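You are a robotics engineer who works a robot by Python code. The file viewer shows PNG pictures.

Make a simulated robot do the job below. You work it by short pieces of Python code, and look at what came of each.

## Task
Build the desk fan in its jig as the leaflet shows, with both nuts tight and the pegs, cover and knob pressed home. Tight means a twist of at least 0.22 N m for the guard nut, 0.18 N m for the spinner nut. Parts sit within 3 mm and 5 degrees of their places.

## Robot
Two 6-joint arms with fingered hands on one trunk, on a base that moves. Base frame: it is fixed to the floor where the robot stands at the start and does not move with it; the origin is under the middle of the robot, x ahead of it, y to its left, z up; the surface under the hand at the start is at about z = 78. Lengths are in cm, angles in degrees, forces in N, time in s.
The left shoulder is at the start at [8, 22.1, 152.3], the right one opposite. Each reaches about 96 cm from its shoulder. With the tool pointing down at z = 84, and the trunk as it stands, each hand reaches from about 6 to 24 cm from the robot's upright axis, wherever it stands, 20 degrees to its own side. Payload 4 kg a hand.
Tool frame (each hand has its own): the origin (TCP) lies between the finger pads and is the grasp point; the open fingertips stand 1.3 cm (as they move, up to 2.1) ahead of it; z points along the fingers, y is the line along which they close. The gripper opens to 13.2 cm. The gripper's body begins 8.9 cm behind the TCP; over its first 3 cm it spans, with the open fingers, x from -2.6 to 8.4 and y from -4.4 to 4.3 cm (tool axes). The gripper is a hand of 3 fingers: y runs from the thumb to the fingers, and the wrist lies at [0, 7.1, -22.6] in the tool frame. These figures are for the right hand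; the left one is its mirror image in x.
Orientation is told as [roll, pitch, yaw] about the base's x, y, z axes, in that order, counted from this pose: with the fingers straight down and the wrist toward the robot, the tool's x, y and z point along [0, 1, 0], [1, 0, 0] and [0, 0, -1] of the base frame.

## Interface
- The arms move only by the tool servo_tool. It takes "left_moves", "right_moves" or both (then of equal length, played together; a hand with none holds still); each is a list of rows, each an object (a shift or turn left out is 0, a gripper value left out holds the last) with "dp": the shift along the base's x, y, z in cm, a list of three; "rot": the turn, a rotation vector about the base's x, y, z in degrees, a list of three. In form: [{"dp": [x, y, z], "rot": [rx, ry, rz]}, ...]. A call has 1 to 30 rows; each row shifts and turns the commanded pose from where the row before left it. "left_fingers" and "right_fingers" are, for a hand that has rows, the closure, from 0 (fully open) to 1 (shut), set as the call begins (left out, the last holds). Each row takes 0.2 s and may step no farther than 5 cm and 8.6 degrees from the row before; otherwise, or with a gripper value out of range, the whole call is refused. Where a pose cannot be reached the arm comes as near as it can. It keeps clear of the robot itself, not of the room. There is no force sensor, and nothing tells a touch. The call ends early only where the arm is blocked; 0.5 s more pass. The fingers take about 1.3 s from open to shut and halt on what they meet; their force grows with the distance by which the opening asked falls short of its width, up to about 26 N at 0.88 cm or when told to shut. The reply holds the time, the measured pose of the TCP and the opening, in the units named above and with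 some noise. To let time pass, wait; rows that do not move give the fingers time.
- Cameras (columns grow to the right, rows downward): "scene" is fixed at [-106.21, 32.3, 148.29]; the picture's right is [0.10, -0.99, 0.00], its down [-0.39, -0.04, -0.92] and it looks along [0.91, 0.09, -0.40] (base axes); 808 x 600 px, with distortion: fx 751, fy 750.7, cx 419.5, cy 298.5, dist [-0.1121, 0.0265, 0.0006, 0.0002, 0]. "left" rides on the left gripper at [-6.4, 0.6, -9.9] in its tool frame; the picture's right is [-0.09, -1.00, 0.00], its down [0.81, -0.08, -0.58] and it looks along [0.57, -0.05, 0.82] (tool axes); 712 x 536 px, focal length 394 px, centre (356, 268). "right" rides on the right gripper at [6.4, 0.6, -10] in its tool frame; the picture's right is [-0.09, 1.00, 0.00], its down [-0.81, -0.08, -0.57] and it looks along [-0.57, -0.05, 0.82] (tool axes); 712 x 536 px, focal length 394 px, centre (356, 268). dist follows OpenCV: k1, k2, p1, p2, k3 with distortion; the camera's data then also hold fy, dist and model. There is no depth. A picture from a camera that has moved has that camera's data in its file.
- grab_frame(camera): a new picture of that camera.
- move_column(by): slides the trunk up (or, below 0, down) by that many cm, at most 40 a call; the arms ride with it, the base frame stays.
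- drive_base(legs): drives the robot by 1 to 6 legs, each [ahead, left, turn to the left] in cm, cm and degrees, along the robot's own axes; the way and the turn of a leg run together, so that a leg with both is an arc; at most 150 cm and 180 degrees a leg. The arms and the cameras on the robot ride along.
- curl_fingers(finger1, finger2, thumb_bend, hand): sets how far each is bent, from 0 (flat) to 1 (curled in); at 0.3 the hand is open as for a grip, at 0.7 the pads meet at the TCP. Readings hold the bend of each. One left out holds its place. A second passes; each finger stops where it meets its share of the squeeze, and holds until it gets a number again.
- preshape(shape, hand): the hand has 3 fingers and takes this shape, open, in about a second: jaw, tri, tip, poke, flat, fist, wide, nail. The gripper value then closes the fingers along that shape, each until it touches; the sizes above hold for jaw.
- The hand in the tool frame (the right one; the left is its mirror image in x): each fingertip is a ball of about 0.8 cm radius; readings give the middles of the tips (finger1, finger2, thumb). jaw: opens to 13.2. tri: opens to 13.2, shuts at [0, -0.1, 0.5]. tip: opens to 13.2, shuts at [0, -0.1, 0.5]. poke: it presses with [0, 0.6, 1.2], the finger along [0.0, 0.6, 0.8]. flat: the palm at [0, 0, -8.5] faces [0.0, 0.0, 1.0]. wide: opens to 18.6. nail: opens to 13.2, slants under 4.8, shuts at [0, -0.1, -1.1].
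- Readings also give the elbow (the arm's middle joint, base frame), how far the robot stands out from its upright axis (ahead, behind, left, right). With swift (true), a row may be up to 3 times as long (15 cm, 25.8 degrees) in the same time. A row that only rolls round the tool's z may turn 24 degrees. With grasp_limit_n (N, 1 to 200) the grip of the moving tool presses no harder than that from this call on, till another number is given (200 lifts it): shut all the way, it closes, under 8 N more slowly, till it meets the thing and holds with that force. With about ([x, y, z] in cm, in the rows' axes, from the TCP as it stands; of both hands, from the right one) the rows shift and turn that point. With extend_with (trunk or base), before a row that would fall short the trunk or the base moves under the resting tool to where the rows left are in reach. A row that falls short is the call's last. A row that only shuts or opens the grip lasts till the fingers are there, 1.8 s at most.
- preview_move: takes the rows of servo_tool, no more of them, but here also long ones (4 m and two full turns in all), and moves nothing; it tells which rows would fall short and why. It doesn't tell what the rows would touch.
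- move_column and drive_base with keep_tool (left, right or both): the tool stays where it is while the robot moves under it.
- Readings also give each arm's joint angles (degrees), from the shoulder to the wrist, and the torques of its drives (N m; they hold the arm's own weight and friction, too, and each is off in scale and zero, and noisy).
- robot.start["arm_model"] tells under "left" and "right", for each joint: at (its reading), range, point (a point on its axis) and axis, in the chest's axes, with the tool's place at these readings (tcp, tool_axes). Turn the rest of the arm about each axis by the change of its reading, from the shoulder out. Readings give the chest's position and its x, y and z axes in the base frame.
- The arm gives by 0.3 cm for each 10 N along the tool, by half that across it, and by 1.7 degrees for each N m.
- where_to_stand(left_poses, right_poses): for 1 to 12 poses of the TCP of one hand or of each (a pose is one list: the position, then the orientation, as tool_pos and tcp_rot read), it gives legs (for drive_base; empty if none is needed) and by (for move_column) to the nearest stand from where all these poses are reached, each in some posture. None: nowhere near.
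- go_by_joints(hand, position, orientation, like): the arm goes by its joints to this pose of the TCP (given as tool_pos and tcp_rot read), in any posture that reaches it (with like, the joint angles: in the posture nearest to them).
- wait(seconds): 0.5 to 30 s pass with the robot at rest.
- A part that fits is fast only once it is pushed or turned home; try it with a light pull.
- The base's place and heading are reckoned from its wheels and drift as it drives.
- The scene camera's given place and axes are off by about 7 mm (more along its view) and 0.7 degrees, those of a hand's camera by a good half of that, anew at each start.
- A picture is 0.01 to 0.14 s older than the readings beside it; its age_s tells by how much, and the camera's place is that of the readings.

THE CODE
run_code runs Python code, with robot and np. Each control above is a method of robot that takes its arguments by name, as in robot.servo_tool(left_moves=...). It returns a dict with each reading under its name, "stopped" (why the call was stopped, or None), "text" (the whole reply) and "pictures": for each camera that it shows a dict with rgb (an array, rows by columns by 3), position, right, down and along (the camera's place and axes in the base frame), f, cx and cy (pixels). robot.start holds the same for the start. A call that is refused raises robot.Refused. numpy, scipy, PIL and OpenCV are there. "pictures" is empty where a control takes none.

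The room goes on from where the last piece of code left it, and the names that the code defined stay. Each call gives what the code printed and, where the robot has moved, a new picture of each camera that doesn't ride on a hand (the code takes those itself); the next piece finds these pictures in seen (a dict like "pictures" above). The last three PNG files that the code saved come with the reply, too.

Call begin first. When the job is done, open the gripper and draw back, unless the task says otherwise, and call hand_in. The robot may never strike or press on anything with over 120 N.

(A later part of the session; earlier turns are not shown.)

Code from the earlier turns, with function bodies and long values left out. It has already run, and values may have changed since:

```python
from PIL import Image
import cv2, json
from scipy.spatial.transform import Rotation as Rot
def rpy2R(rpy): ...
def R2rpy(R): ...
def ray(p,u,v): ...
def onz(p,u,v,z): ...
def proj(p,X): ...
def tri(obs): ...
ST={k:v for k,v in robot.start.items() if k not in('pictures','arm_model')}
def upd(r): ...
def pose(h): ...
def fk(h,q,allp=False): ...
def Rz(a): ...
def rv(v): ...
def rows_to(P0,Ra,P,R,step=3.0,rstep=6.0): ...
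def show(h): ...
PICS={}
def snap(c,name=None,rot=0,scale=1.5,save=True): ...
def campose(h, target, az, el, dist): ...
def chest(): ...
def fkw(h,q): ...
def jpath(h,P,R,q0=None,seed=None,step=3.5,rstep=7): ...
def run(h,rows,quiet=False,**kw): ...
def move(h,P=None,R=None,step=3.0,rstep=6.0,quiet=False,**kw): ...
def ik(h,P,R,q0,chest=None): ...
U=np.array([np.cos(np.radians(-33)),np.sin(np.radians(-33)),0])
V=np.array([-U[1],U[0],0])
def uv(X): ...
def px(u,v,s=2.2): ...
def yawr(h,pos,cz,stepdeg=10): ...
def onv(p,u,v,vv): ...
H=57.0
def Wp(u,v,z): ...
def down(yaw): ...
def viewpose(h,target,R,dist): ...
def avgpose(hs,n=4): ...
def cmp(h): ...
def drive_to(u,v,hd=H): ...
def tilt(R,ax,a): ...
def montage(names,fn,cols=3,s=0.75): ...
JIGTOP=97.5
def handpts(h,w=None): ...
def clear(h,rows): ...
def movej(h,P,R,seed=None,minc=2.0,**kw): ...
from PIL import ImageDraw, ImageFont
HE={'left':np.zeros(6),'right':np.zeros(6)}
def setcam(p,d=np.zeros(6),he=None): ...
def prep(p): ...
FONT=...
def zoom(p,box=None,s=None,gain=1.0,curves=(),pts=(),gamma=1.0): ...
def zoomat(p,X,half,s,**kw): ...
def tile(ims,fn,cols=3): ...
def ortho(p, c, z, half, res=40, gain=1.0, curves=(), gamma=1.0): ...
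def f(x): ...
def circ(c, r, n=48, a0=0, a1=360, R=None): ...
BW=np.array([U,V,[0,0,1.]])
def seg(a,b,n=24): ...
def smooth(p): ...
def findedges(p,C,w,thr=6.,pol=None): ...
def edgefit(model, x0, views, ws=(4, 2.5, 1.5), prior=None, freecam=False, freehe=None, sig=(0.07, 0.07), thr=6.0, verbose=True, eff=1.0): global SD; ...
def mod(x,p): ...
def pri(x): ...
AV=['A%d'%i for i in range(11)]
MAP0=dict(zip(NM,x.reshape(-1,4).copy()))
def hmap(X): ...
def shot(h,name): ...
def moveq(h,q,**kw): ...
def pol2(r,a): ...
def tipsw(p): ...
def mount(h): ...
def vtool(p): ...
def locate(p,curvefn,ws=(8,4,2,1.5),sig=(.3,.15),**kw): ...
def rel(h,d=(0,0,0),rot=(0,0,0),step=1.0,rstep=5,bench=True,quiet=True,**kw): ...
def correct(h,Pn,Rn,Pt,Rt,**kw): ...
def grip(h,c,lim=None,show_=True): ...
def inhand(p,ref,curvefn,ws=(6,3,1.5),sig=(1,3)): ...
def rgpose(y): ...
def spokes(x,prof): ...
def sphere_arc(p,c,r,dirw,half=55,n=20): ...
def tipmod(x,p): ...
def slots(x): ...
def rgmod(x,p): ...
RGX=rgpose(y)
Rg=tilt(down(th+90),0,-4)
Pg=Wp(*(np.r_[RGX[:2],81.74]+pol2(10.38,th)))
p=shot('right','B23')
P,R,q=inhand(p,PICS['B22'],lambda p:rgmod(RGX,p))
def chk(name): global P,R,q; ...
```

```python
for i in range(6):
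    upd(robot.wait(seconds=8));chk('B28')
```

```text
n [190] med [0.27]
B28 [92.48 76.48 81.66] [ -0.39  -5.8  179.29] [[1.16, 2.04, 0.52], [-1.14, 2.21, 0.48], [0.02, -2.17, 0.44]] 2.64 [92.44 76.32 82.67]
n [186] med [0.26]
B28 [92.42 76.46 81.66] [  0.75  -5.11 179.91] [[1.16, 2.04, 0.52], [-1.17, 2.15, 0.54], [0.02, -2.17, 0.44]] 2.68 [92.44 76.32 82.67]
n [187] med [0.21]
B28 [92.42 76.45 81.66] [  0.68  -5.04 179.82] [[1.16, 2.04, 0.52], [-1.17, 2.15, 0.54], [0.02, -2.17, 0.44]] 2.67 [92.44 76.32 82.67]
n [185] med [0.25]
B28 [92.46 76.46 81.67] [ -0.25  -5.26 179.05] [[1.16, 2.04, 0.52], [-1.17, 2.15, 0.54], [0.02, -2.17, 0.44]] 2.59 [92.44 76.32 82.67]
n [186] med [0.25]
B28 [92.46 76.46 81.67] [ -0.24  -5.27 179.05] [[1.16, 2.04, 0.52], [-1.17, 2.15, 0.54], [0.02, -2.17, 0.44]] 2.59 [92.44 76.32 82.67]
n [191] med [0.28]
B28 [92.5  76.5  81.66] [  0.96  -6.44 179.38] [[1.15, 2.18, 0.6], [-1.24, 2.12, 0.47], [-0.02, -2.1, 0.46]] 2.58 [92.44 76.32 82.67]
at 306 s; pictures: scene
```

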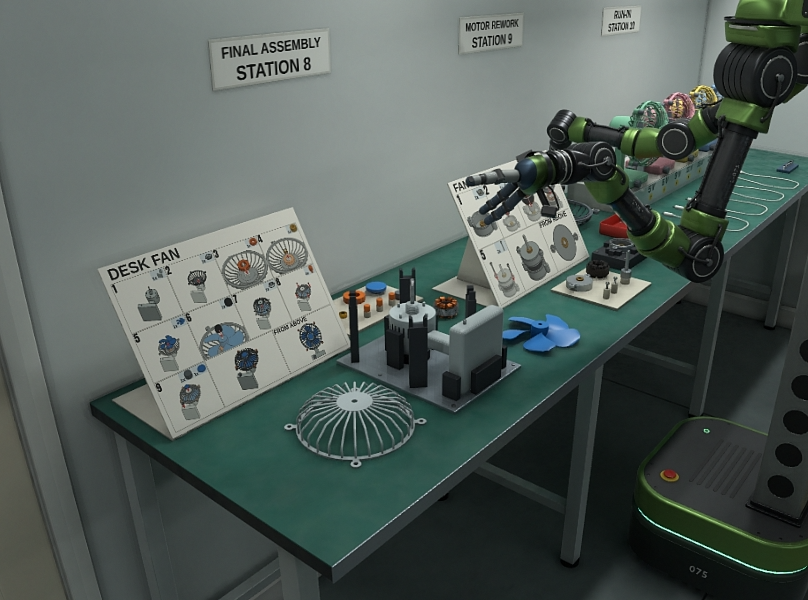

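```python
rel('right',(0,0,2),step=.5);rel('right',(0,-2,6),step=1);chk('B29')
upd(robot.move_column(by=14));chk('B29')
rel('right',(-4,-14,0),step=1.2);chk('B29')
upd(robot.move_column(by=13.5));chk('B29');show('right');print(ST['chest position'])
zoom(q,curves=rgmod(RGX,q),gain=1.3).save('a.png')
```

```text
n [189] med [0.25]
B29 [92.45 76.44 81.66] [ -0.6   -5.63 178.8 ] [[1.23, 2.09, 0.53], [-1.24, 2.08, 0.53], [-0.01, -2.22, 0.33]] 2.65 [92.3  74.21 90.55]
n [189] med [0.25]
B29 [92.46 76.45 81.69] [  1.03  -6.16 179.  ] [[1.26, 2.11, 0.59], [-1.24, 2.08, 0.53], [-0.01, -2.22, 0.33]] 2.53 [ 92.36  74.17 104.68]
n [189] med [0.34]
B29 [92.45 76.41 81.69] [ -0.68  -5.41 178.55] [[1.18, 2.05, 0.47], [-1.24, 2.08, 0.53], [-0.01, -2.22, 0.33]] 2.65 [ 88.32  60.1  104.64]
n [192] med [0.29]
B29 [92.46 76.42 81.7 ] [  0.48  -5.96 179.  ] [[1.17, 2.14, 0.52], [-1.24, 2.08, 0.53], [-0.01, -2.22, 0.33]] 2.59 [ 88.44  60.08 118.2 ]
right [106.89, 2.22, 118.2] [-0.2, -4.1, -178.1] open 2.59 q [-11.4, 22.8, 0.0, 102.4, -33.8, -105.4, -128.9] t 319.1
[60.39, -36.95, 157.79]
at 319 s; pictures: scene, a.png
```

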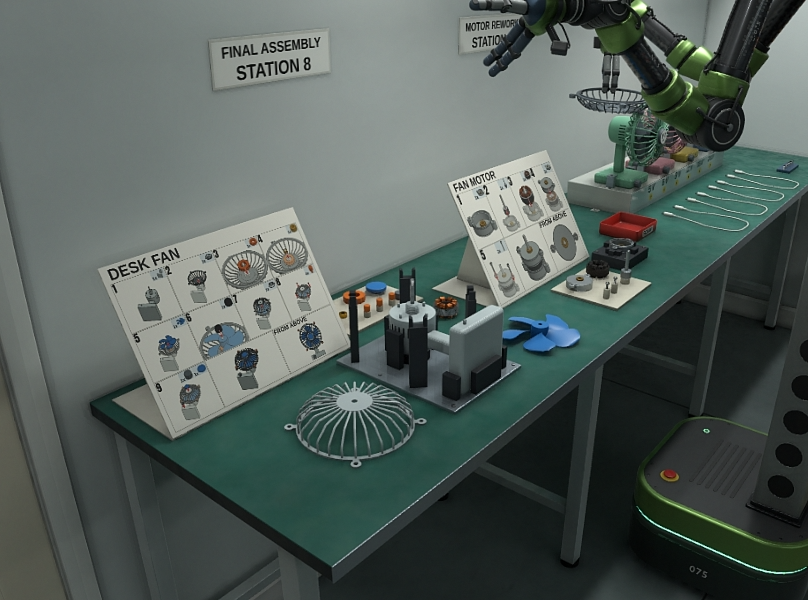

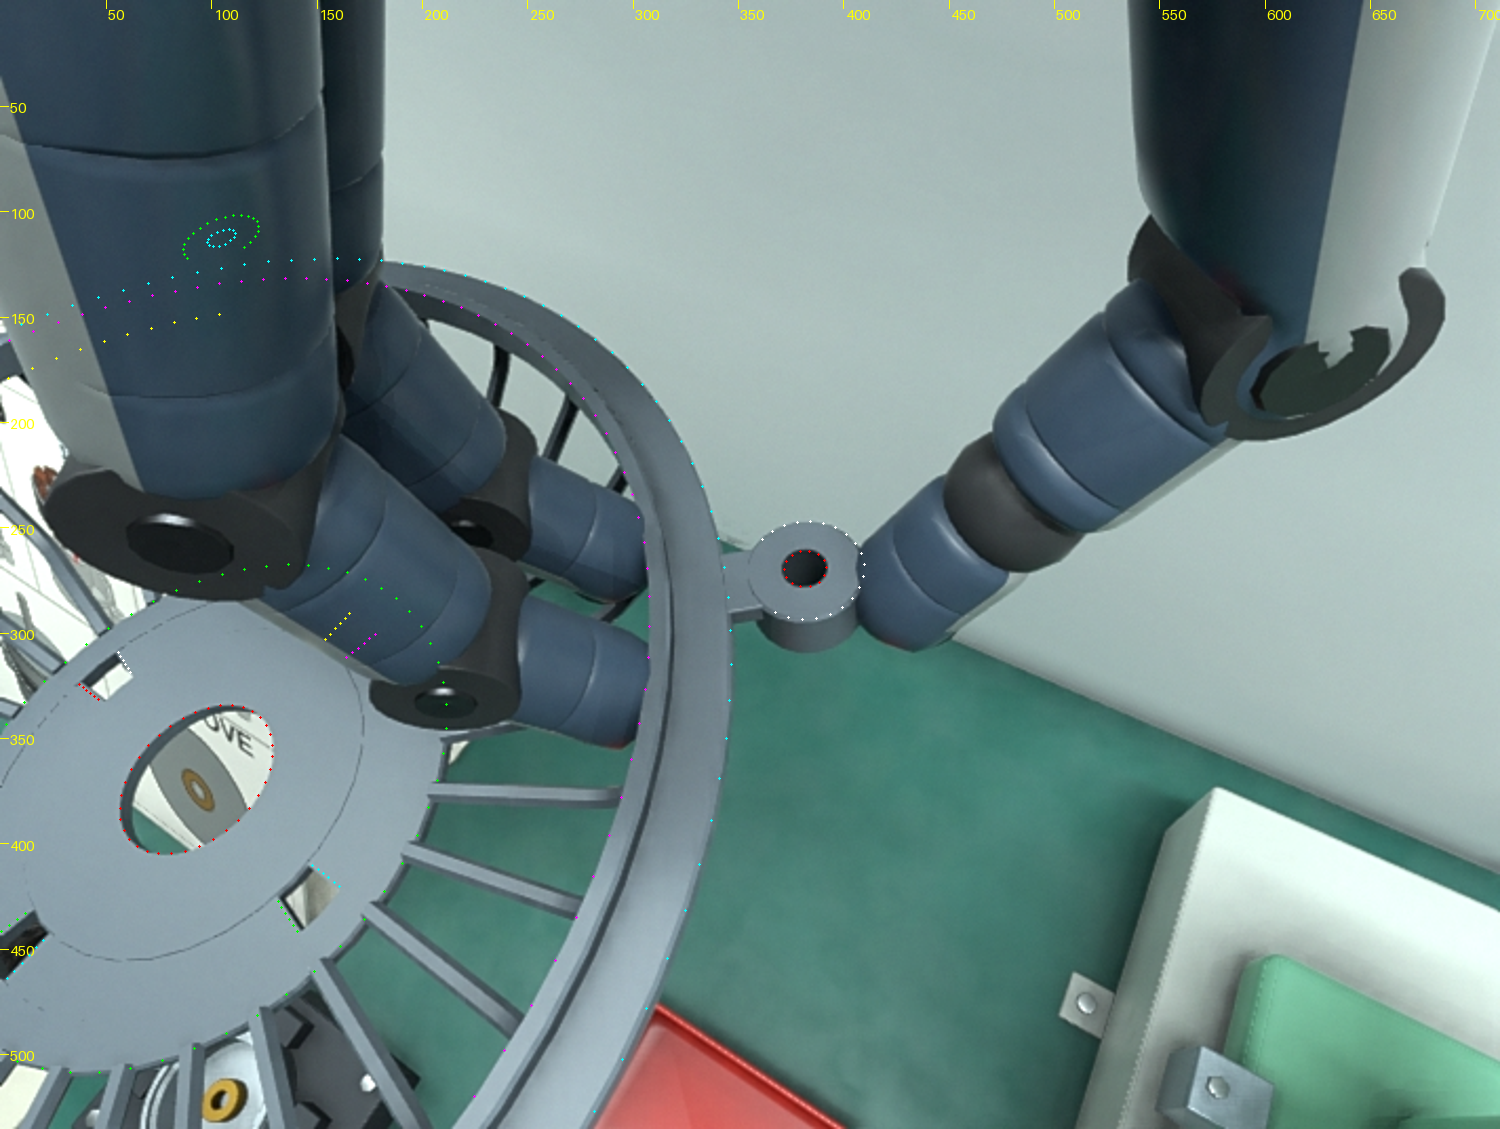

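```python
drive_to(-5,3.5);chk('B29');show('right')
zoom(q,curves=rgmod(RGX,q),gain=1.3).save('a.png')
```

```text
base uv [-4.2   2.87  0.  ] 56.9 None []
n [190] med [0.23]
B29 [92.46 76.42 81.69] [  0.54  -6.03 178.96] [[1.17, 2.14, 0.52], [-1.24, 2.08, 0.53], [-0.01, -2.22, 0.33]] 2.59 [ 12.92  61.54 118.15]
right [44.35, 44.58, 118.15] [-0.1, -4.0, -177.5] open 2.59 q [-11.5, 22.7, 0.0, 102.5, -33.8, -105.5, -128.9] t 324.7
at 325 s; pictures: scene, a.png
```

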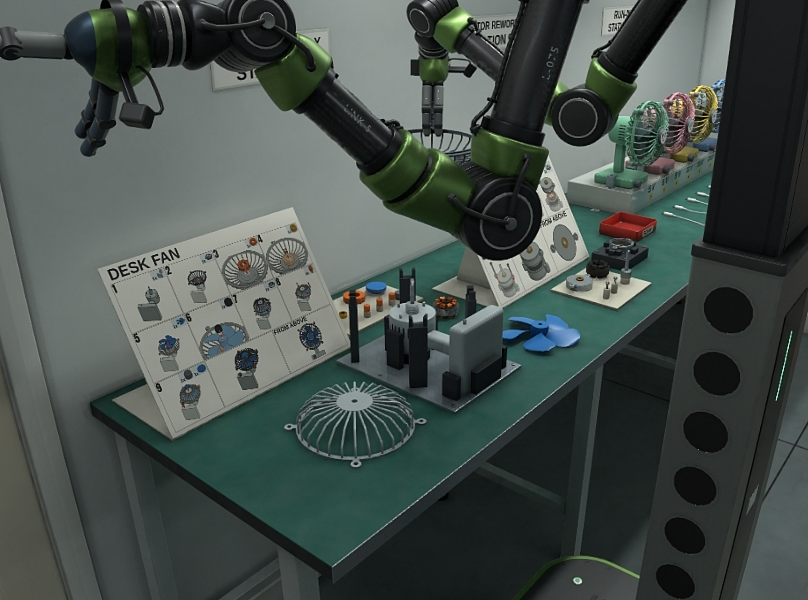

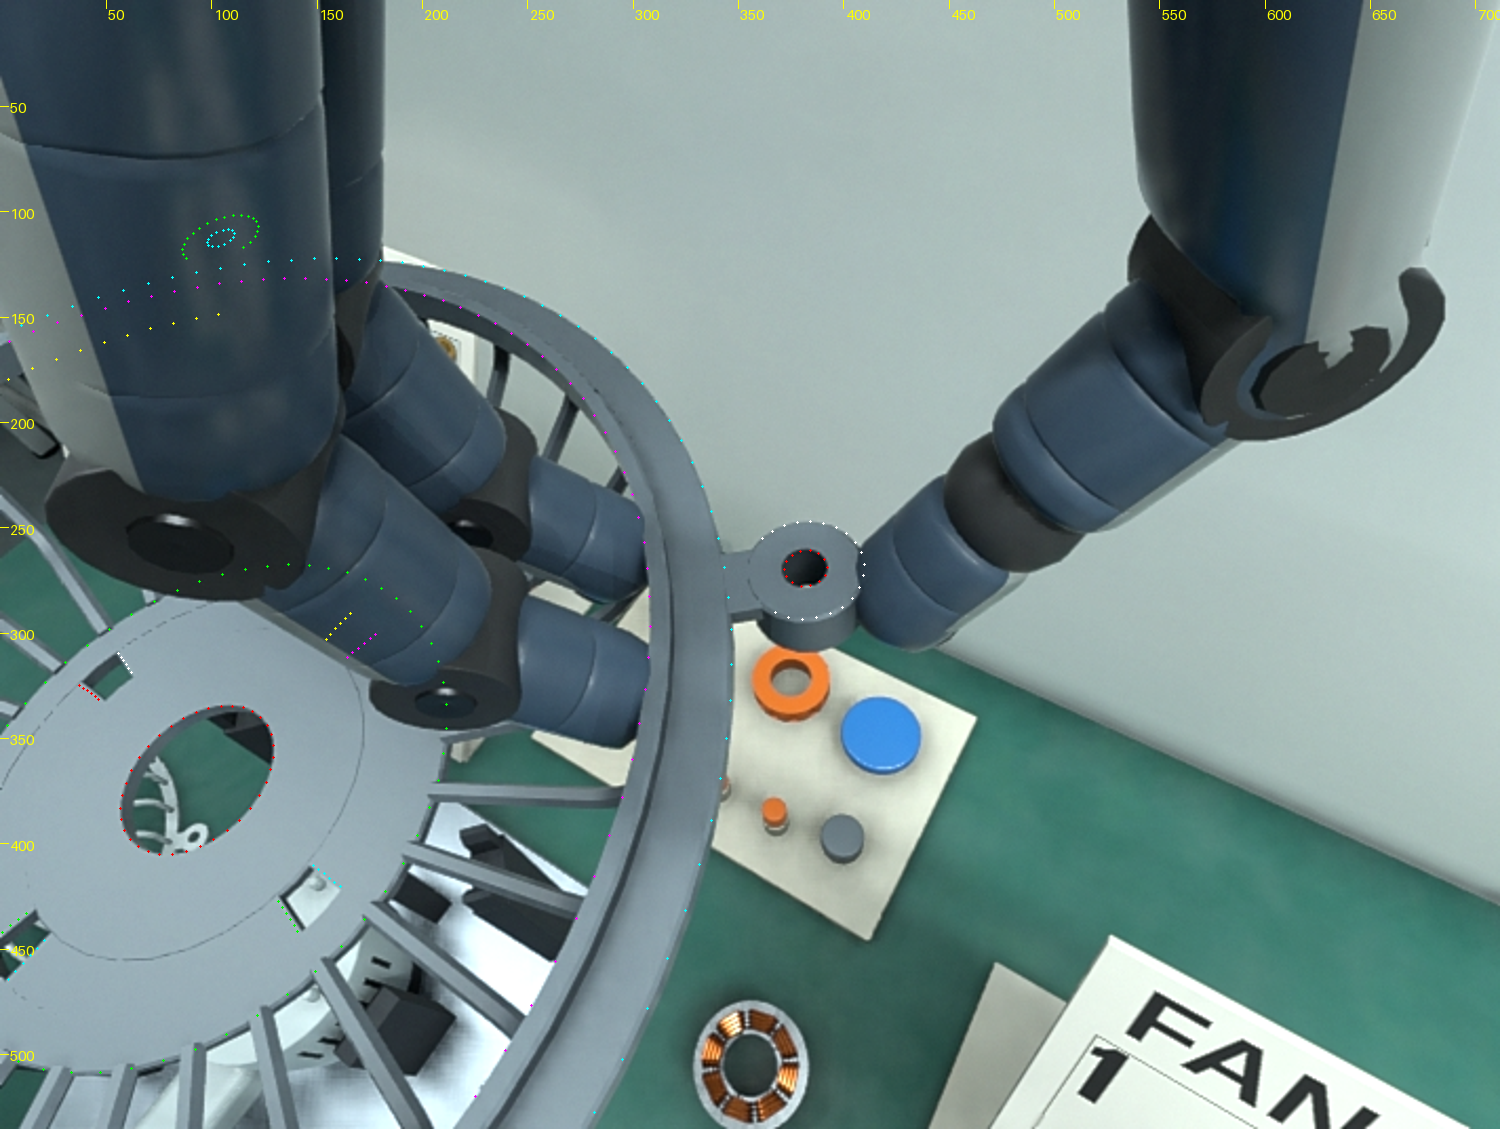

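```python
JC=MAP0['motor'][:3].copy();print(JC)
def post(k,ri=10.35,ro=11.75,hw=1.5,ci=.9,zs=90.7,zt=92.3,ang=0):
    a=np.radians(45+90*k+ang);e=np.array([np.cos(a),np.sin(a),0]);t=np.array([-np.sin(a),np.cos(a),0]);c=np.r_[JC[:2],0]
    pt=lambda r,s,z:c+r*e+s*t+[0,0,z]
    L=[]
    for s in(-1,1):
        for r in(ri,ro): L.append(seg(pt(r,s*hw,80),pt(r,s*hw,zt),14))
        L.append(seg(pt(ri,s*hw,zt),pt(ro,s*hw,zt),6));L.append(seg(pt(ri,s*ci,zs),pt(ro,s*ci,zs),6))
    for r in(ri,ro): L.append(seg(pt(r,-ci,zs),pt(r,ci,zs),8))
    return L
def ppos(k,z=91): return Wp(*(np.r_[JC[:2],z]+pol2(11,45+90*k)))
tile([zoomat(v,ppos(k),42,6,gain=3.0,curves=[np.concatenate(post(k))]) for v,k in [('A1',3),('A4',3),('A6',0),('A1',1),('A2',0),('A7',0)]],'a.png',3)
tile([zoomat(v,Wp(JC[0],JC[1],91.5),60,6,gain=1.2) for v in ('A1','A4')],'b.png',2)
```

```text
[-9.65 49.6  88.19]
at 325 s; pictures: a.png, b.png
```

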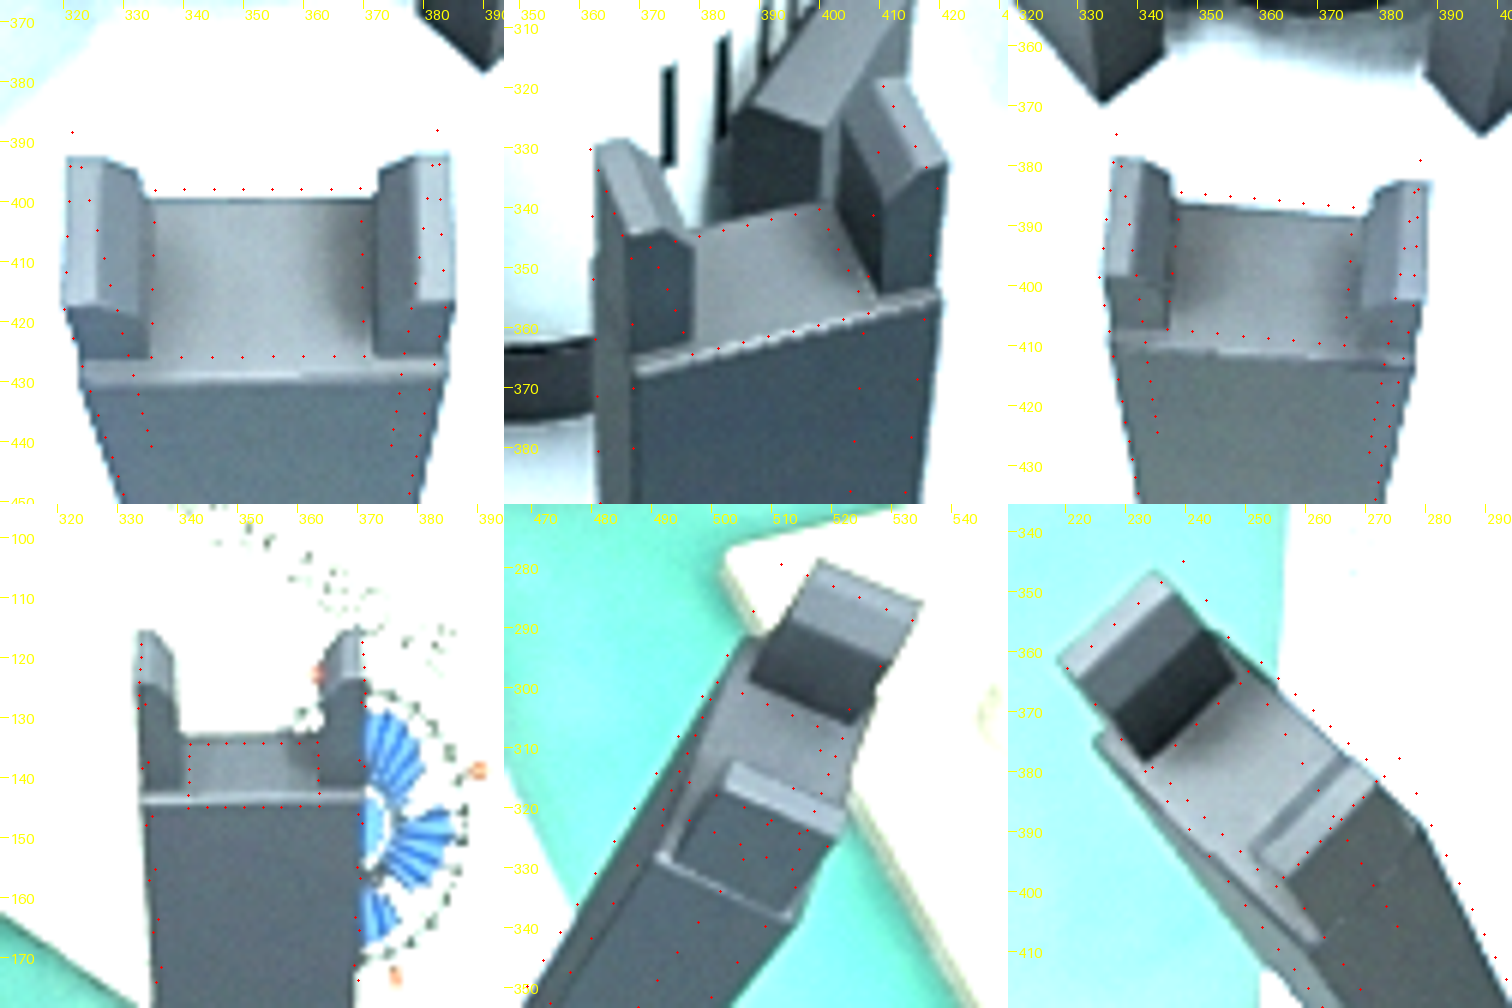

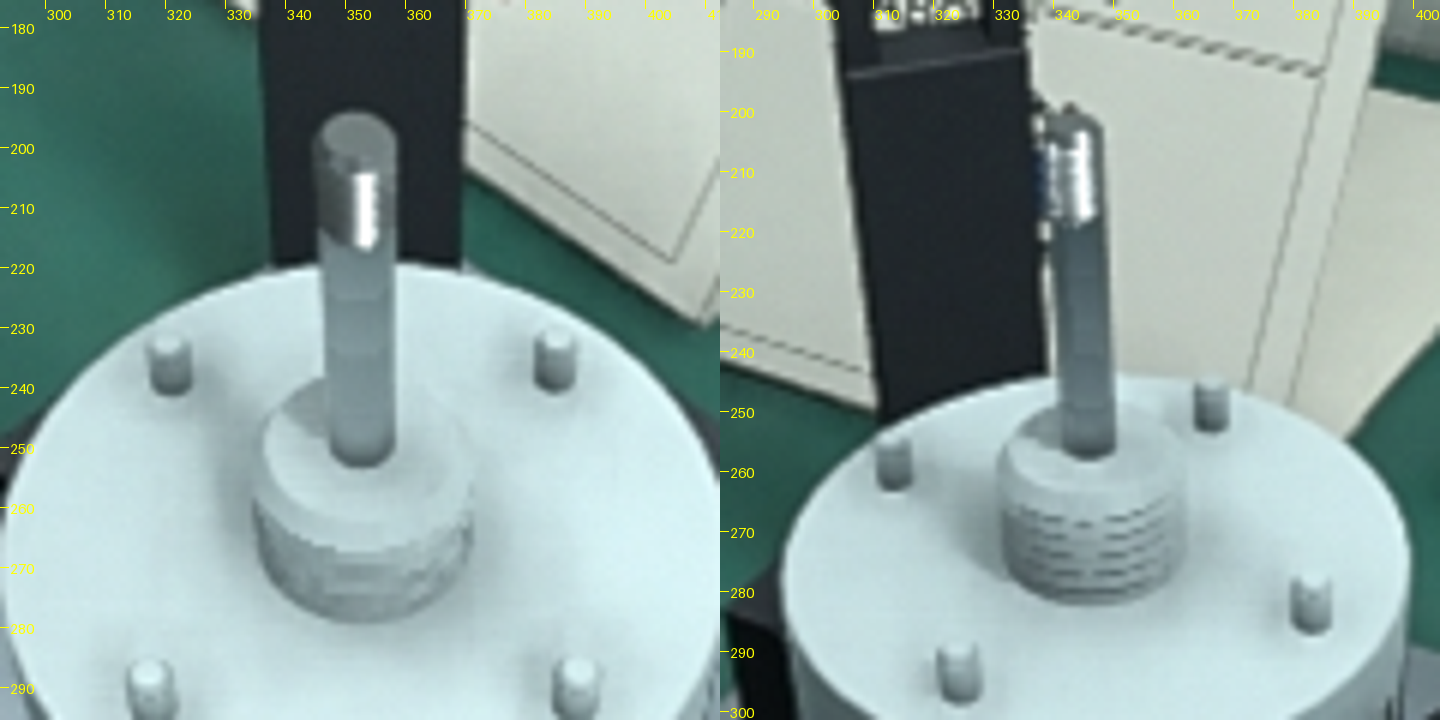

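```python
def camb(p): return uv(p['position'])
def cylsides(p,c,r,z0,z1,n=10):
    o=camb(p);d=np.array(c[:2])-o[:2];D=np.linalg.norm(d);az=np.degrees(np.arctan2(d[1],d[0]));b=np.degrees(np.arccos(np.clip(-r/D,-1,1)))
    return [seg(np.r_[c[:2],z0]+pol2(r,az+s*b),np.r_[c[:2],z1]+pol2(r,az+s*b),n) for s in(-1,1)]
def arc(p,c,r,far=True,half=70,n=14):
    d=np.array(c[:2])-camb(p)[:2];az=np.degrees(np.arctan2(d[1],d[0]))+(0 if far else 180)
    return circ(c,r,n,az-half,az+half)
def postsil(p,c,ang,k,ri,ro,hw,z0=80,z1=90.4,n=12):
    a=np.radians(45+90*k+ang);e=np.array([np.cos(a),np.sin(a)]);t=np.array([-np.sin(a),np.cos(a)])
    Q=np.array([c[:2]+r*e+s*hw*t for r in(ri,ro) for s in(-1,1)]);o=camb(p)[:2];m=Q.mean(0)-o
    an=[np.arctan2(m[0]*(q_-o)[1]-m[1]*(q_-o)[0],m@(q_-o)) for q_ in Q]
    return [seg(np.r_[Q[i],z0],np.r_[Q[i],z1],n) for i in(np.argmin(an),np.argmax(an))]
def jigmod(x,p,parts='mspbP'):
    cu,cv,ang,zm,rm,rs,zs,rb,rp,zp,Rp,ri,ro,hw,zb,Rb=x;c=np.array([cu,cv,0.]);Z=np.array([0,0,1.]);L=[]
    if 'm' in parts: L+=[circ(c+zm*Z,rm,80)]
    if 's' in parts: L+=cylsides(p,c,rs,90.3,zs-.3,14)+[arc(p,c+zs*Z,rs-.06,n=8)]
    if 'p' in parts:
        L+=[arc(p,c+zm*Z,rb,False)]
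        for k in range(4): cp=c+pol2(Rp,ang+90*k);L+=[arc(p,cp+zm*Z,rp,False,n=6)]
    if 'b' in parts: L+=[circ(c+pol2(Rb,ang+a)+zb*Z,.355,16) for a in(0,180)]
    if 'P' in parts:
        for k in range(4): L+=postsil(p,c,ang,k,ri,ro,hw)
    return L
JX=np.array([-9.65,49.6,0.1,88.19,4.42,.37,94.9,1.25,.25,88.85,3.4,10.35,11.9,1.5,78.92,9.49])
JX=edgefit(jigmod,JX,AV,ws=(2.5,1.5));print(JX)
tile([zoom(v,(180,100,540,460),2,curves=[np.concatenate(jigmod(JX,PICS[v]))],gain=1.3) for v in('A1','A7')],'a.png',2)
for be,el,d in[(35,35,32),(20,40,30),(55,45,32),(40,55,30)]:
    P_,R_=campose('left',Wp(-9.6,49.6,90),be-33,el,d);print(be,el,uv(P_),R2rpy(R_),ik('left',P_,R_,[10,0,0,100,-20,-60,-130]),ik('left',P_,R_,[10,0,0,100,20,-60,130]))
```

```text
n [275, 274, 262, 276, 273, 279, 279, 279, 278, 278, 275] med [0.1  0.14 0.13 0.43 0.4  0.57 0.14 0.13 0.2  0.57 0.41]
[       -9.65        49.6          0.24        88.21         4.42         0.38        94.99         1.29         0.25 -21913225.94         3.44        10.44
        11.98         1.58        78.94         9.49]
35 35 [-23.39  39.99 101.22] [ 19.72   1.93 -92.93] (array([   0.48,  -30.61,    0.  ,  124.72,   -7.99,  -49.06, -140.61]), np.float64(8.83718744945208e-12)) (array([   0.48,  -30.61,    0.  ,  124.72,   -7.99,  -49.06, -140.61]), np.float64(3.715804266041173e-13))
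20 40 [-22.99  44.76 101.36] [  14.74    1.49 -108.08] (array([   1.5 ,  -20.12,    0.  ,  119.37,    2.45,  -55.69, -161.82]), np.float64(1.4329788021149466e-14)) (array([   1.5 ,  -20.12,    0.  ,  119.37,    2.45,  -55.69, -161.82]), np.float64(7.169511595318649e-14))
55 45 [-18.01  37.65 103.97] [  9.76   1.04 -73.19] (array([-30.37, -24.51,   0.  , 127.56, -38.75, -86.27, -99.54]), np.float64(2.174730458500203e-14)) (array([-30.37, -24.51,   0.  , 127.56, -38.75, -86.27, -99.54]), np.float64(3.894275658250595e-14))
40 55 [-17.9   42.68 104.65] [ -0.2    0.13 -88.29] (array([ -25.  ,  -13.46,    0.  ,  121.22,  -34.02,  -85.79, -124.46]), np.float64(4.9056334242433123e-14)) (array([ -25.  ,  -13.46,    0.  ,  121.22,  -34.02,  -85.79, -124.46]), np.float64(1.515726632044416e-14))
at 325 s; pictures: a.png
```

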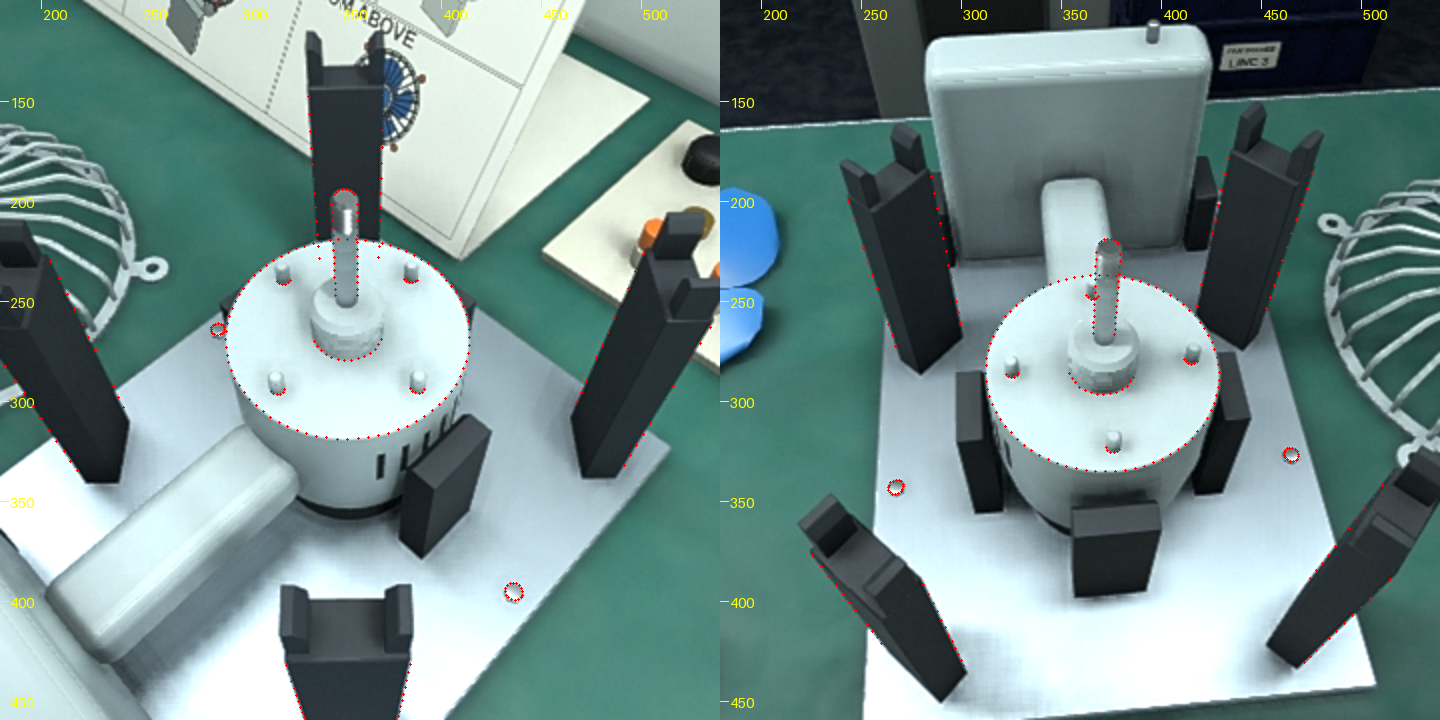

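```python
JX[9]=88.85;J0=JX.copy()
JX=edgefit(jigmod,JX,AV,ws=(1.5,1.5),freecam=True,prior=lambda x:(x-J0)/.3);print(JX);J0=JX.copy()
for i,(be,el,d) in enumerate([(20,40,33),(40,55,32),(50,42,36)]):
    P_,R_=campose('left',Wp(-9.6,49.6,88),be-33,el,d)
    rows,L,q1=jpath('left',P_,R_);print(uv(P_),q1,clear('left',rows),robot.preview_move(left_moves=rows[:30])['text'][:200],len(rows))
    movej('left',P_,R_);shot('left','C%d'%i)
chk('B29')
tile([zoom(v,s=1.1,curves=[np.concatenate(jigmod(JX,PICS[v]))]) for v in('C0','C1','C2')],'a.png',2)
```

```text
n [275, 274, 261, 276, 271, 276, 280, 279, 280, 277, 276] med [0.09 0.08 0.11 0.1  0.14 0.18 0.1  0.11 0.13 0.15 0.11]
[-9.68 49.62  0.22 88.18  4.43  0.39 94.96  1.29  0.25 88.85  3.44 10.44 11.99  1.57 78.89  9.49]
[-25.15  43.98 101.28] [   6.62  -21.13    0.    119.98    6.72  -55.69 -167.96] (np.float64(4.1), array([-21.7 ,  34.41, 102.42])) every row is in reach
left fingertips at the last pose, as now bent (base frame): [[-1.8, 41.3, 101.8], [0.4, 40.6, 102.5], [5.6, 60.3, 102.9]] 22
left [2.77, 50.4, 101.31] [15.0, 1.7, -108.4] open 18.39 q [6.6, -22.0, 0.0, 120.6, 7.1, -55.1, -168.3] t 330.2
[-18.78  41.94 104.29] [ -24.06  -15.45    0.    122.2   -33.68  -84.45 -124.63] (np.float64(4.3), array([-22.08,  32.85, 102.61])) every row is in reach
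left fingertips at the last pose, as now bent (base frame): [[6.2, 35.4, 105.4], [8.6, 35.4, 105.4], [6.8, 55.7, 105.6]] 5
left [7.13, 45.54, 104.19] [-0.5, 0.1, -88.1] open 18.39 q [-24.4, -15.3, 0.0, 122.1, -33.9, -84.9, -124.4] t 332.3
[-21.38  35.61 103.86] [ -21.88  -33.39    0.    131.91  -34.43  -72.43 -105.72] (np.float64(6.2), array([-14.45,  31.19, 104.54])) every row is in reach
left fingertips at the last pose, as now bent (base frame): [[2.1, 31.3, 104.5], [4.4, 31.7, 105.1], [-1.0, 51.3, 105.5]] 3
left [1.32, 41.63, 103.91] [12.7, 1.4, -77.9] open 18.39 q [-22.8, -33.5, 0.0, 132.1, -35.1, -73.0, -104.8] t 334.1
n [190] med [0.24]
B29 [92.45 76.41 81.69] [  0.51  -6.03 178.55] [[1.17, 2.14, 0.52], [-1.24, 2.08, 0.53], [-0.01, -2.22, 0.33]] 2.58 [ 12.91  61.67 118.21]
at 335 s; pictures: scene, a.png
```

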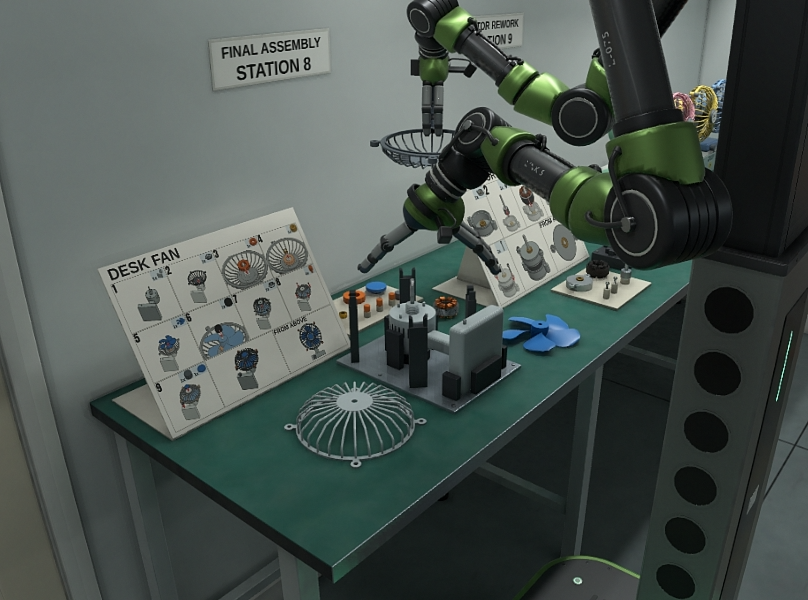

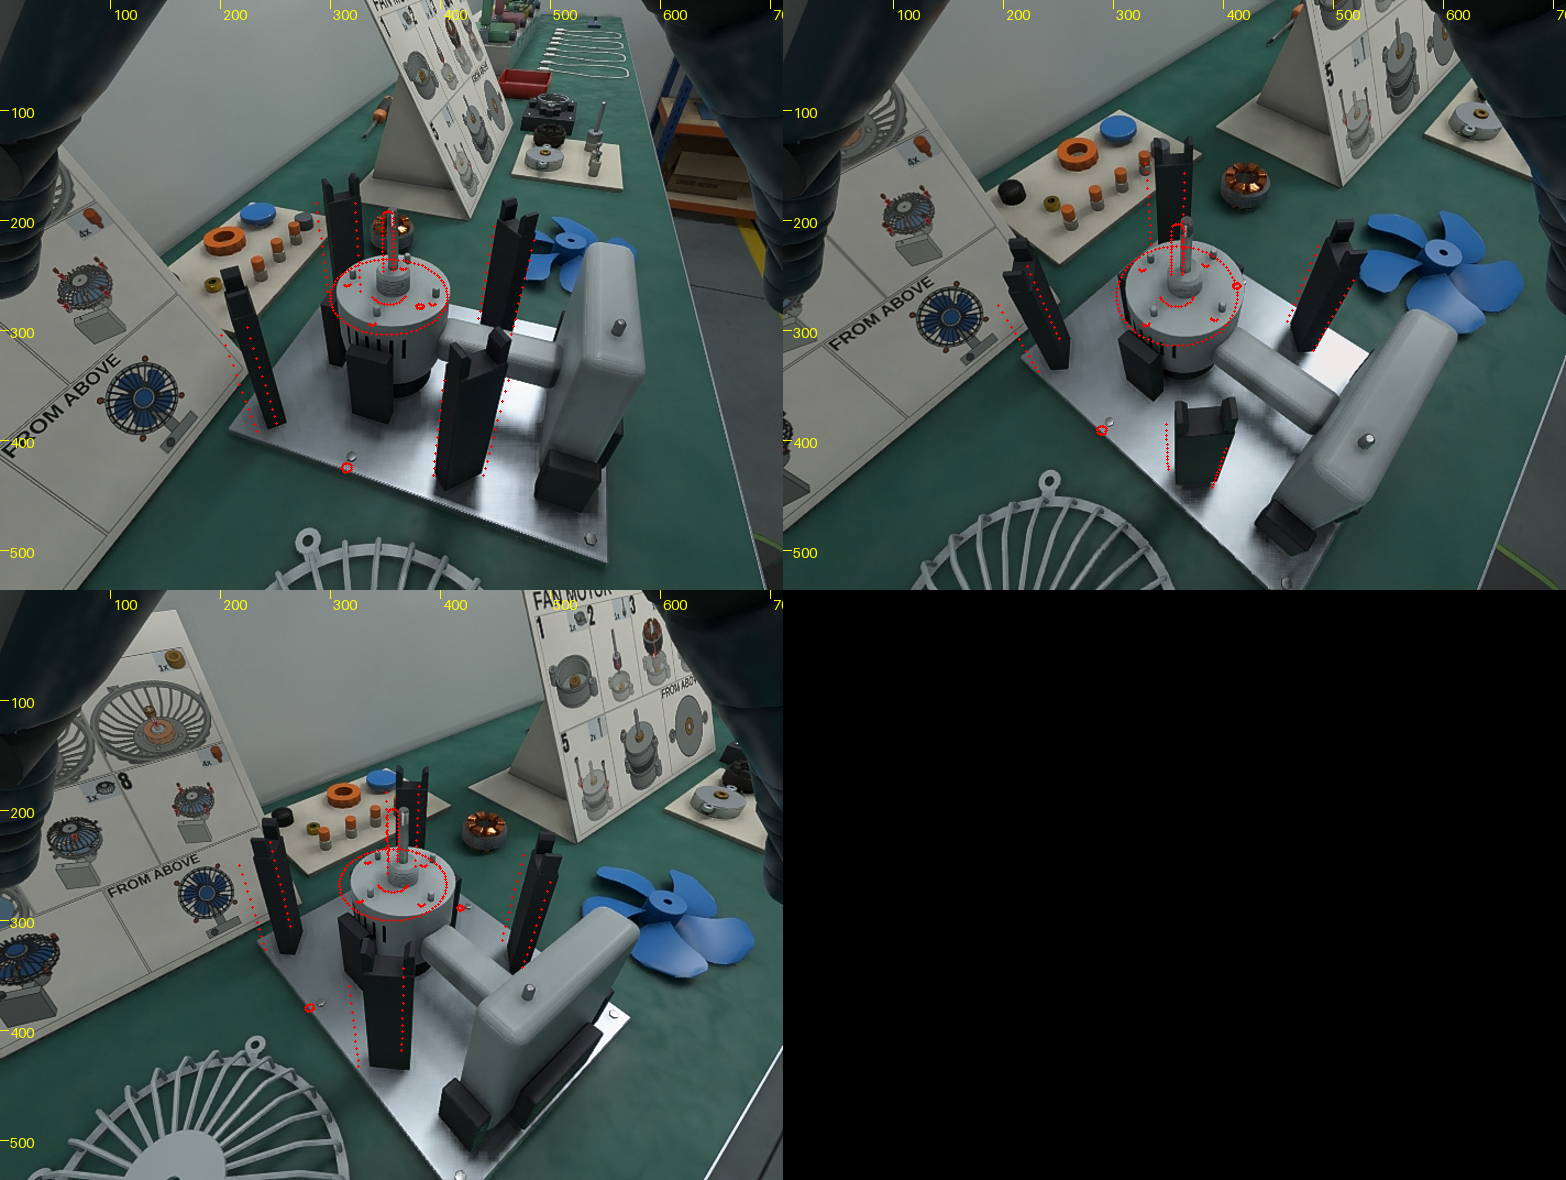

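```python
O=np.zeros(3)
def Wp(u,v,z): return u*U+v*V+np.array([0,0,z])+O
def uv(X): return (np.array(X)-O)@BW.T
def circ(c,r,n=48,a0=0,a1=360,R=None):
    a=np.radians(np.linspace(a0,a1,n,endpoint=(a1-a0)<360))
    L=np.stack([np.cos(a),np.sin(a),0*a],1)*r
    if R is not None: L=L@R.T
    return (L+np.array(c,float))@BW+O
def seg(a,b,n=24): return np.linspace(np.array(a,float),np.array(b,float),n)@BW+O
def ortho(p,c,z,half,res=40,gain=1.0,curves=(),gamma=1.0):
    if isinstance(p,str): p=PICS[p]
    n=int(2*half*res);g=(np.arange(n)+.5)/res-half
    uu,vv=np.meshgrid(c[0]+g,c[1]-g);X=uu.reshape(-1,1)*U+vv.reshape(-1,1)*V+[0,0,z]+O
    q=proj(p,X).astype(np.float32).reshape(n,n,2)
    a=cv2.remap(p['rgb'],q[...,0],q[...,1],cv2.INTER_CUBIC)
    im=Image.fromarray(np.clip((a/255.*gain)**gamma*255,0,255).astype(np.uint8));d=ImageDraw.Draw(im)
    st=[k for k in(.5,1,2,5,10) if k*res>=45][0]
    for x in np.arange(np.ceil((c[0]-half)/st)*st,c[0]+half,st):
        X=(x-c[0]+half)*res;d.line([X,0,X,8],fill='yellow');d.text((X+2,6),'%g'%x,fill='yellow',font=FONT)
    for y in np.arange(np.ceil((c[1]-half)/st)*st,c[1]+half,st):
        Y=(c[1]+half-y)*res;d.line([0,Y,8,Y],fill='yellow');d.text((10,Y-7),'%g'%y,fill='yellow',font=FONT)
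    cols=['red','lime','cyan','magenta','yellow','white']
    for i,cv in enumerate(curves):
        for X in np.atleast_2d(cv):
            o=p['position'];X=o+(X-o)*(z-o[2])/(X[2]-o[2]);w=uv(X)
            x=(w[0]-c[0]+half)*res;y=(c[1]+half-w[1])*res;d.ellipse([x-1,y-1,x+1,y+1],fill=cols[i%6])
    return im
def hmap(X):
    u,v,z=uv(X);h=78. if v>22 else 0
    if abs(u+9.6)<12.5 and 30<v<61: h=JIGTOP
    if -60<u<-12 and 60<v<78: h=max(h,min(106,79+(v-60)*1.8))
    if 23<u<68 and 47<v<70: h=max(h,min(106,79+(v-47)*1.8))
    if v>83: h=200
    return z-h
def shiftX(X,s):
    c=Wp(JX[0],JX[1],0);return (X-c)@Rz(s[2]).T+c+s[0]*U+s[1]*V
def rebase(s,old):
    global O,U,V,BW,H
    Rr=Rz(s[2])
    for n in old:
        p=PICS[n];p['o0']=shiftX(p['o0'],s);p['R0']=Rr@p['R0'];d=p.get('d',np.zeros(6));p['d']=np.r_[Rr@d[:3],Rr@d[3:]];setcam(p,p['d'])
        p['pose']=(shiftX(p['pose'][0],s),Rr@p['pose'][1])
    O=shiftX(O,s);U=Rr@U;V=Rr@V;BW=np.array([U,V,[0,0,1.]]);H+=s[2]
def extra(names): return [circ(MAP0[n][:3],MAP0[n][3],int(np.clip(MAP0[n][3]*24,16,60))) for n in names]
def mapmod(s,p):
    L=extra(['nutin','nutout']) if p['h']=='right' else jigmod(JX,p)+extra(['nutin','nutout','bladehub','bladehole','lugA'])
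    return [shiftX(c,s) for c in L]
CV=['C0','C1','C2','B29']
s=edgefit(mapmod,[.75,-.1,0],CV,ws=(7,4,2,1.5),freecam=True,freehe=['left'],prior=lambda s:s/[2,2,1]);print(s,HE['left'],SD[:3],SD[-6:],[PICS[v]['d'] for v in CV])
tile([zoom(v,s=1.1,curves=[np.concatenate(mapmod(s,PICS[v]))]) for v in CV],'a.png',2)
```

```text
n [428, 440, 441, 82] med [0.13 0.14 0.14 0.08]
[ 1.17  0.05 -0.61] [ 0.06 -0.1  -0.05  0.16 -0.02  0.08] [0.1  0.09 0.18] [0.15 0.07 0.07 0.04 0.13 0.13] [array([-0.06, -0.01,  0.01,  0.03, -0.06,  0.11]), array([ 0.09, -0.02, -0.11, -0.07,  0.03, -0.05]), array([-0.06,  0.03,  0.08, -0.  ,  0.01, -0.04]), array([ 0.03, -0.  ,  0.04,  0.02, -0.02, -0.01])]
at 335 s; pictures: a.png
```

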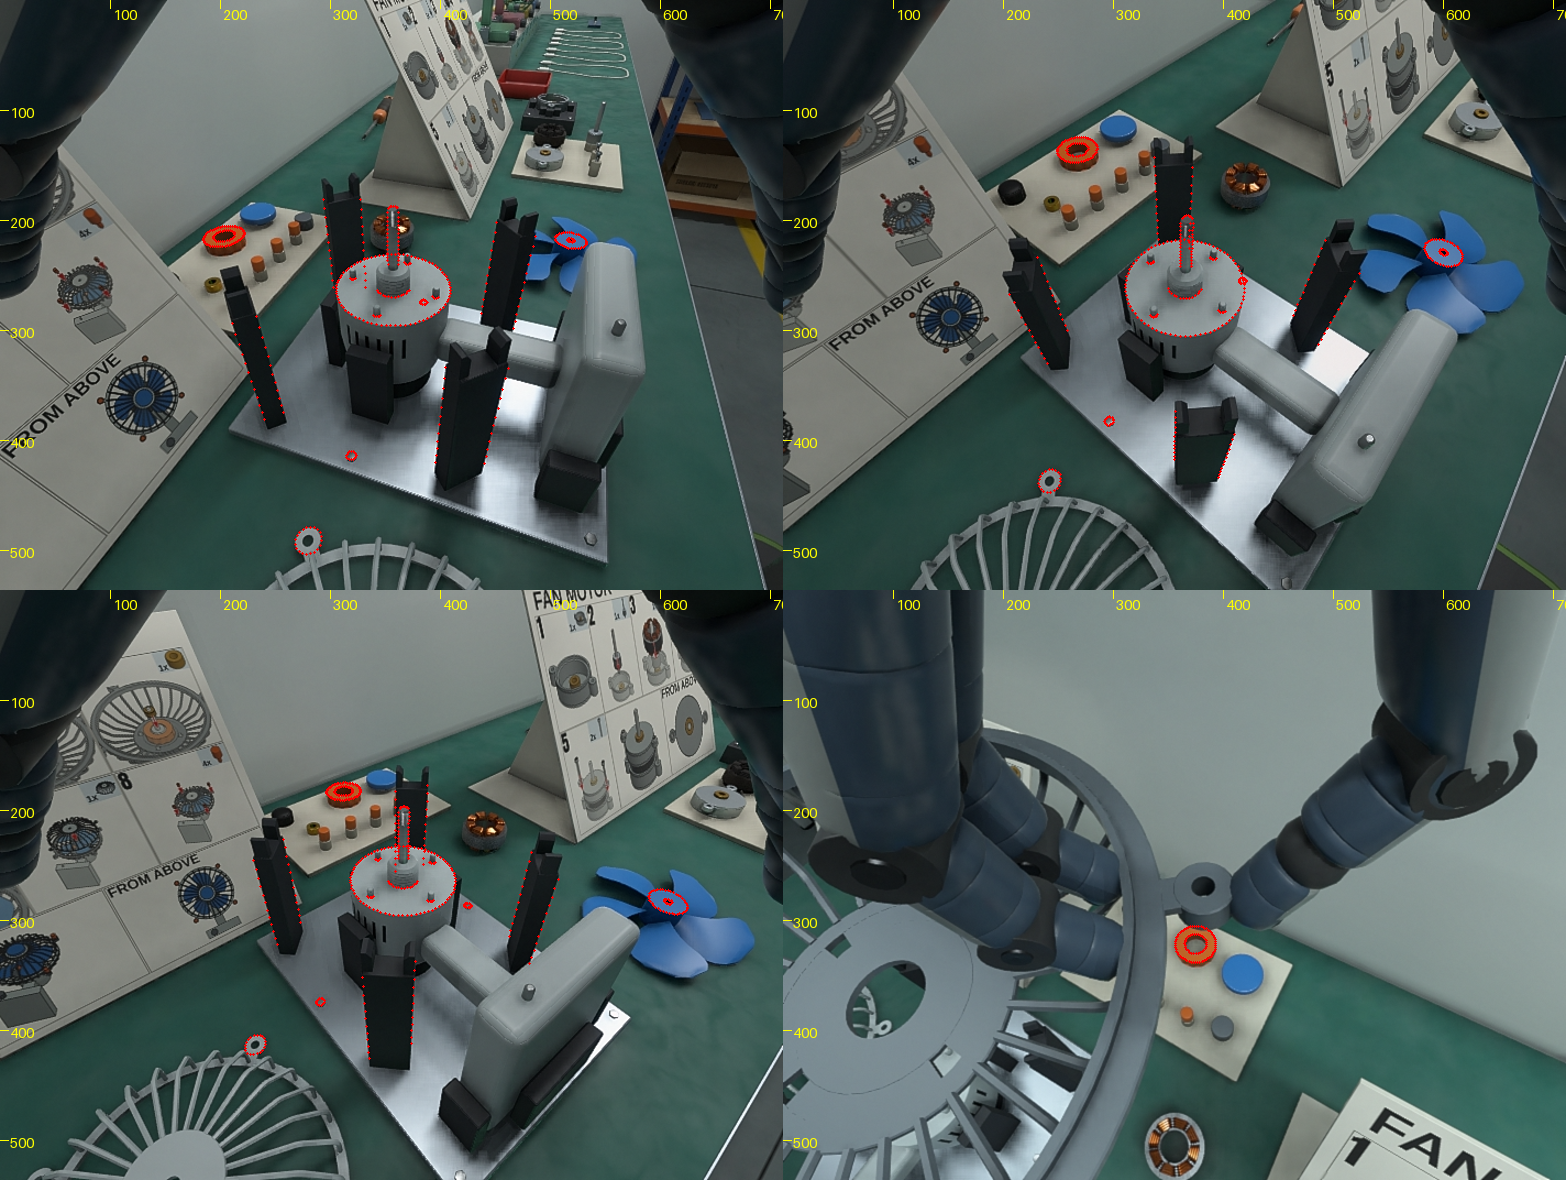

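```python
# guard in tool frame (before re-basing)
Pq,Rq=vtool(q);Gc=Wp(RGX[0],RGX[1],RGX[3]);GR=BW.T@Rz(RGX[2])
HELD=(Rq.T@(Gc-Pq),Rq.T@GR);print(HELD)
rebase(s,AV);mount('left')
def w2pose(c,Rw): return np.r_[uv(c),Rot.from_matrix(BW@Rw).as_rotvec(degrees=True)]
def pose2w(y): return Wp(*y[:3]),BW.T@rv(y[3:6])
def objc(fn,y,p):
    Rb=rv(y[3:6]);cl=Rb.T@(camb(p)-y[:3]);out=[]
    for c in fn(dict(position=Wp(*cl))):
        pol=None
        if isinstance(c,tuple): c,pol=c
        c=(uv(c)@Rb.T+y[:3])@BW+O;out.append(c if pol is None else (c,pol))
    return out
RGL=RGX.copy();RGL[[3,6,11,13]]-=RGX[3];RGL[:3]=0;print(RGL)
def rgl(p): return rgmod(RGL,p)
def toolfor(y,held):
    c,Rw=pose2w(y);R=Rw@held[1].T;return c-R@held[0],R
def objfrom(P,R,held): return w2pose(P+R@held[0],R@held[1])
GSEAT=np.array([JX[0],JX[1],JX[3]+.25,0,0,JX[2]])
P_,R_=campose('left',Wp(-9.6,49.6,92),25+H-90,38,34);print(uv(P_),ik('left',P_,R_,ST['left_joint angles']))
movej('left',P_,R_)
Pt,Rt=toolfor(GSEAT+[0,0,9.3,0,0,0],HELD);print(uv(Pt),R2rpy(Rt),ik('right',Pt,Rt,ST['right_joint angles']))
print(robot.preview_move(right_moves=rows_to(*pose('right'),Pt+[0,0,8],Rt))['text'])
```

```text
(array([0.29, 9.88, 4.52]), array([[ 0.67, -0.74,  0.01],
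       [-0.74, -0.67,  0.11],
       [-0.07, -0.08, -0.99]]))
[ 0.    0.    0.    0.    1.35  4.49  3.32 11.08  0.83  0.3   9.95  3.64  8.9   2.97]
[-25.72  42.12 105.31] (array([   5.87,  -24.4 ,    0.  ,  128.33,    3.94,  -59.74, -161.07]), np.float64(2.6909607904186043e-14))
left [2.4, 48.89, 105.19] [16.8, 1.8, -103.5] open 18.39 q [5.5, -25.0, 0.0, 128.8, 3.5, -59.2, -160.6] t 336.8
[ -2.28  56.78 101.19] [   0.51   -6.03 -171.36] (array([ -28.11,   16.39,    0.  ,   82.3 ,  -33.05,  -90.15, -106.47]), np.float64(1.4714971278935142e-11))
every row is in reach
right fingertips at the last pose, as now bent (base frame): [[28.0, 46.6, 108.8], [27.7, 49.0, 108.8], [32.1, 48.4, 108.5]]
at 337 s; pictures: scene
```

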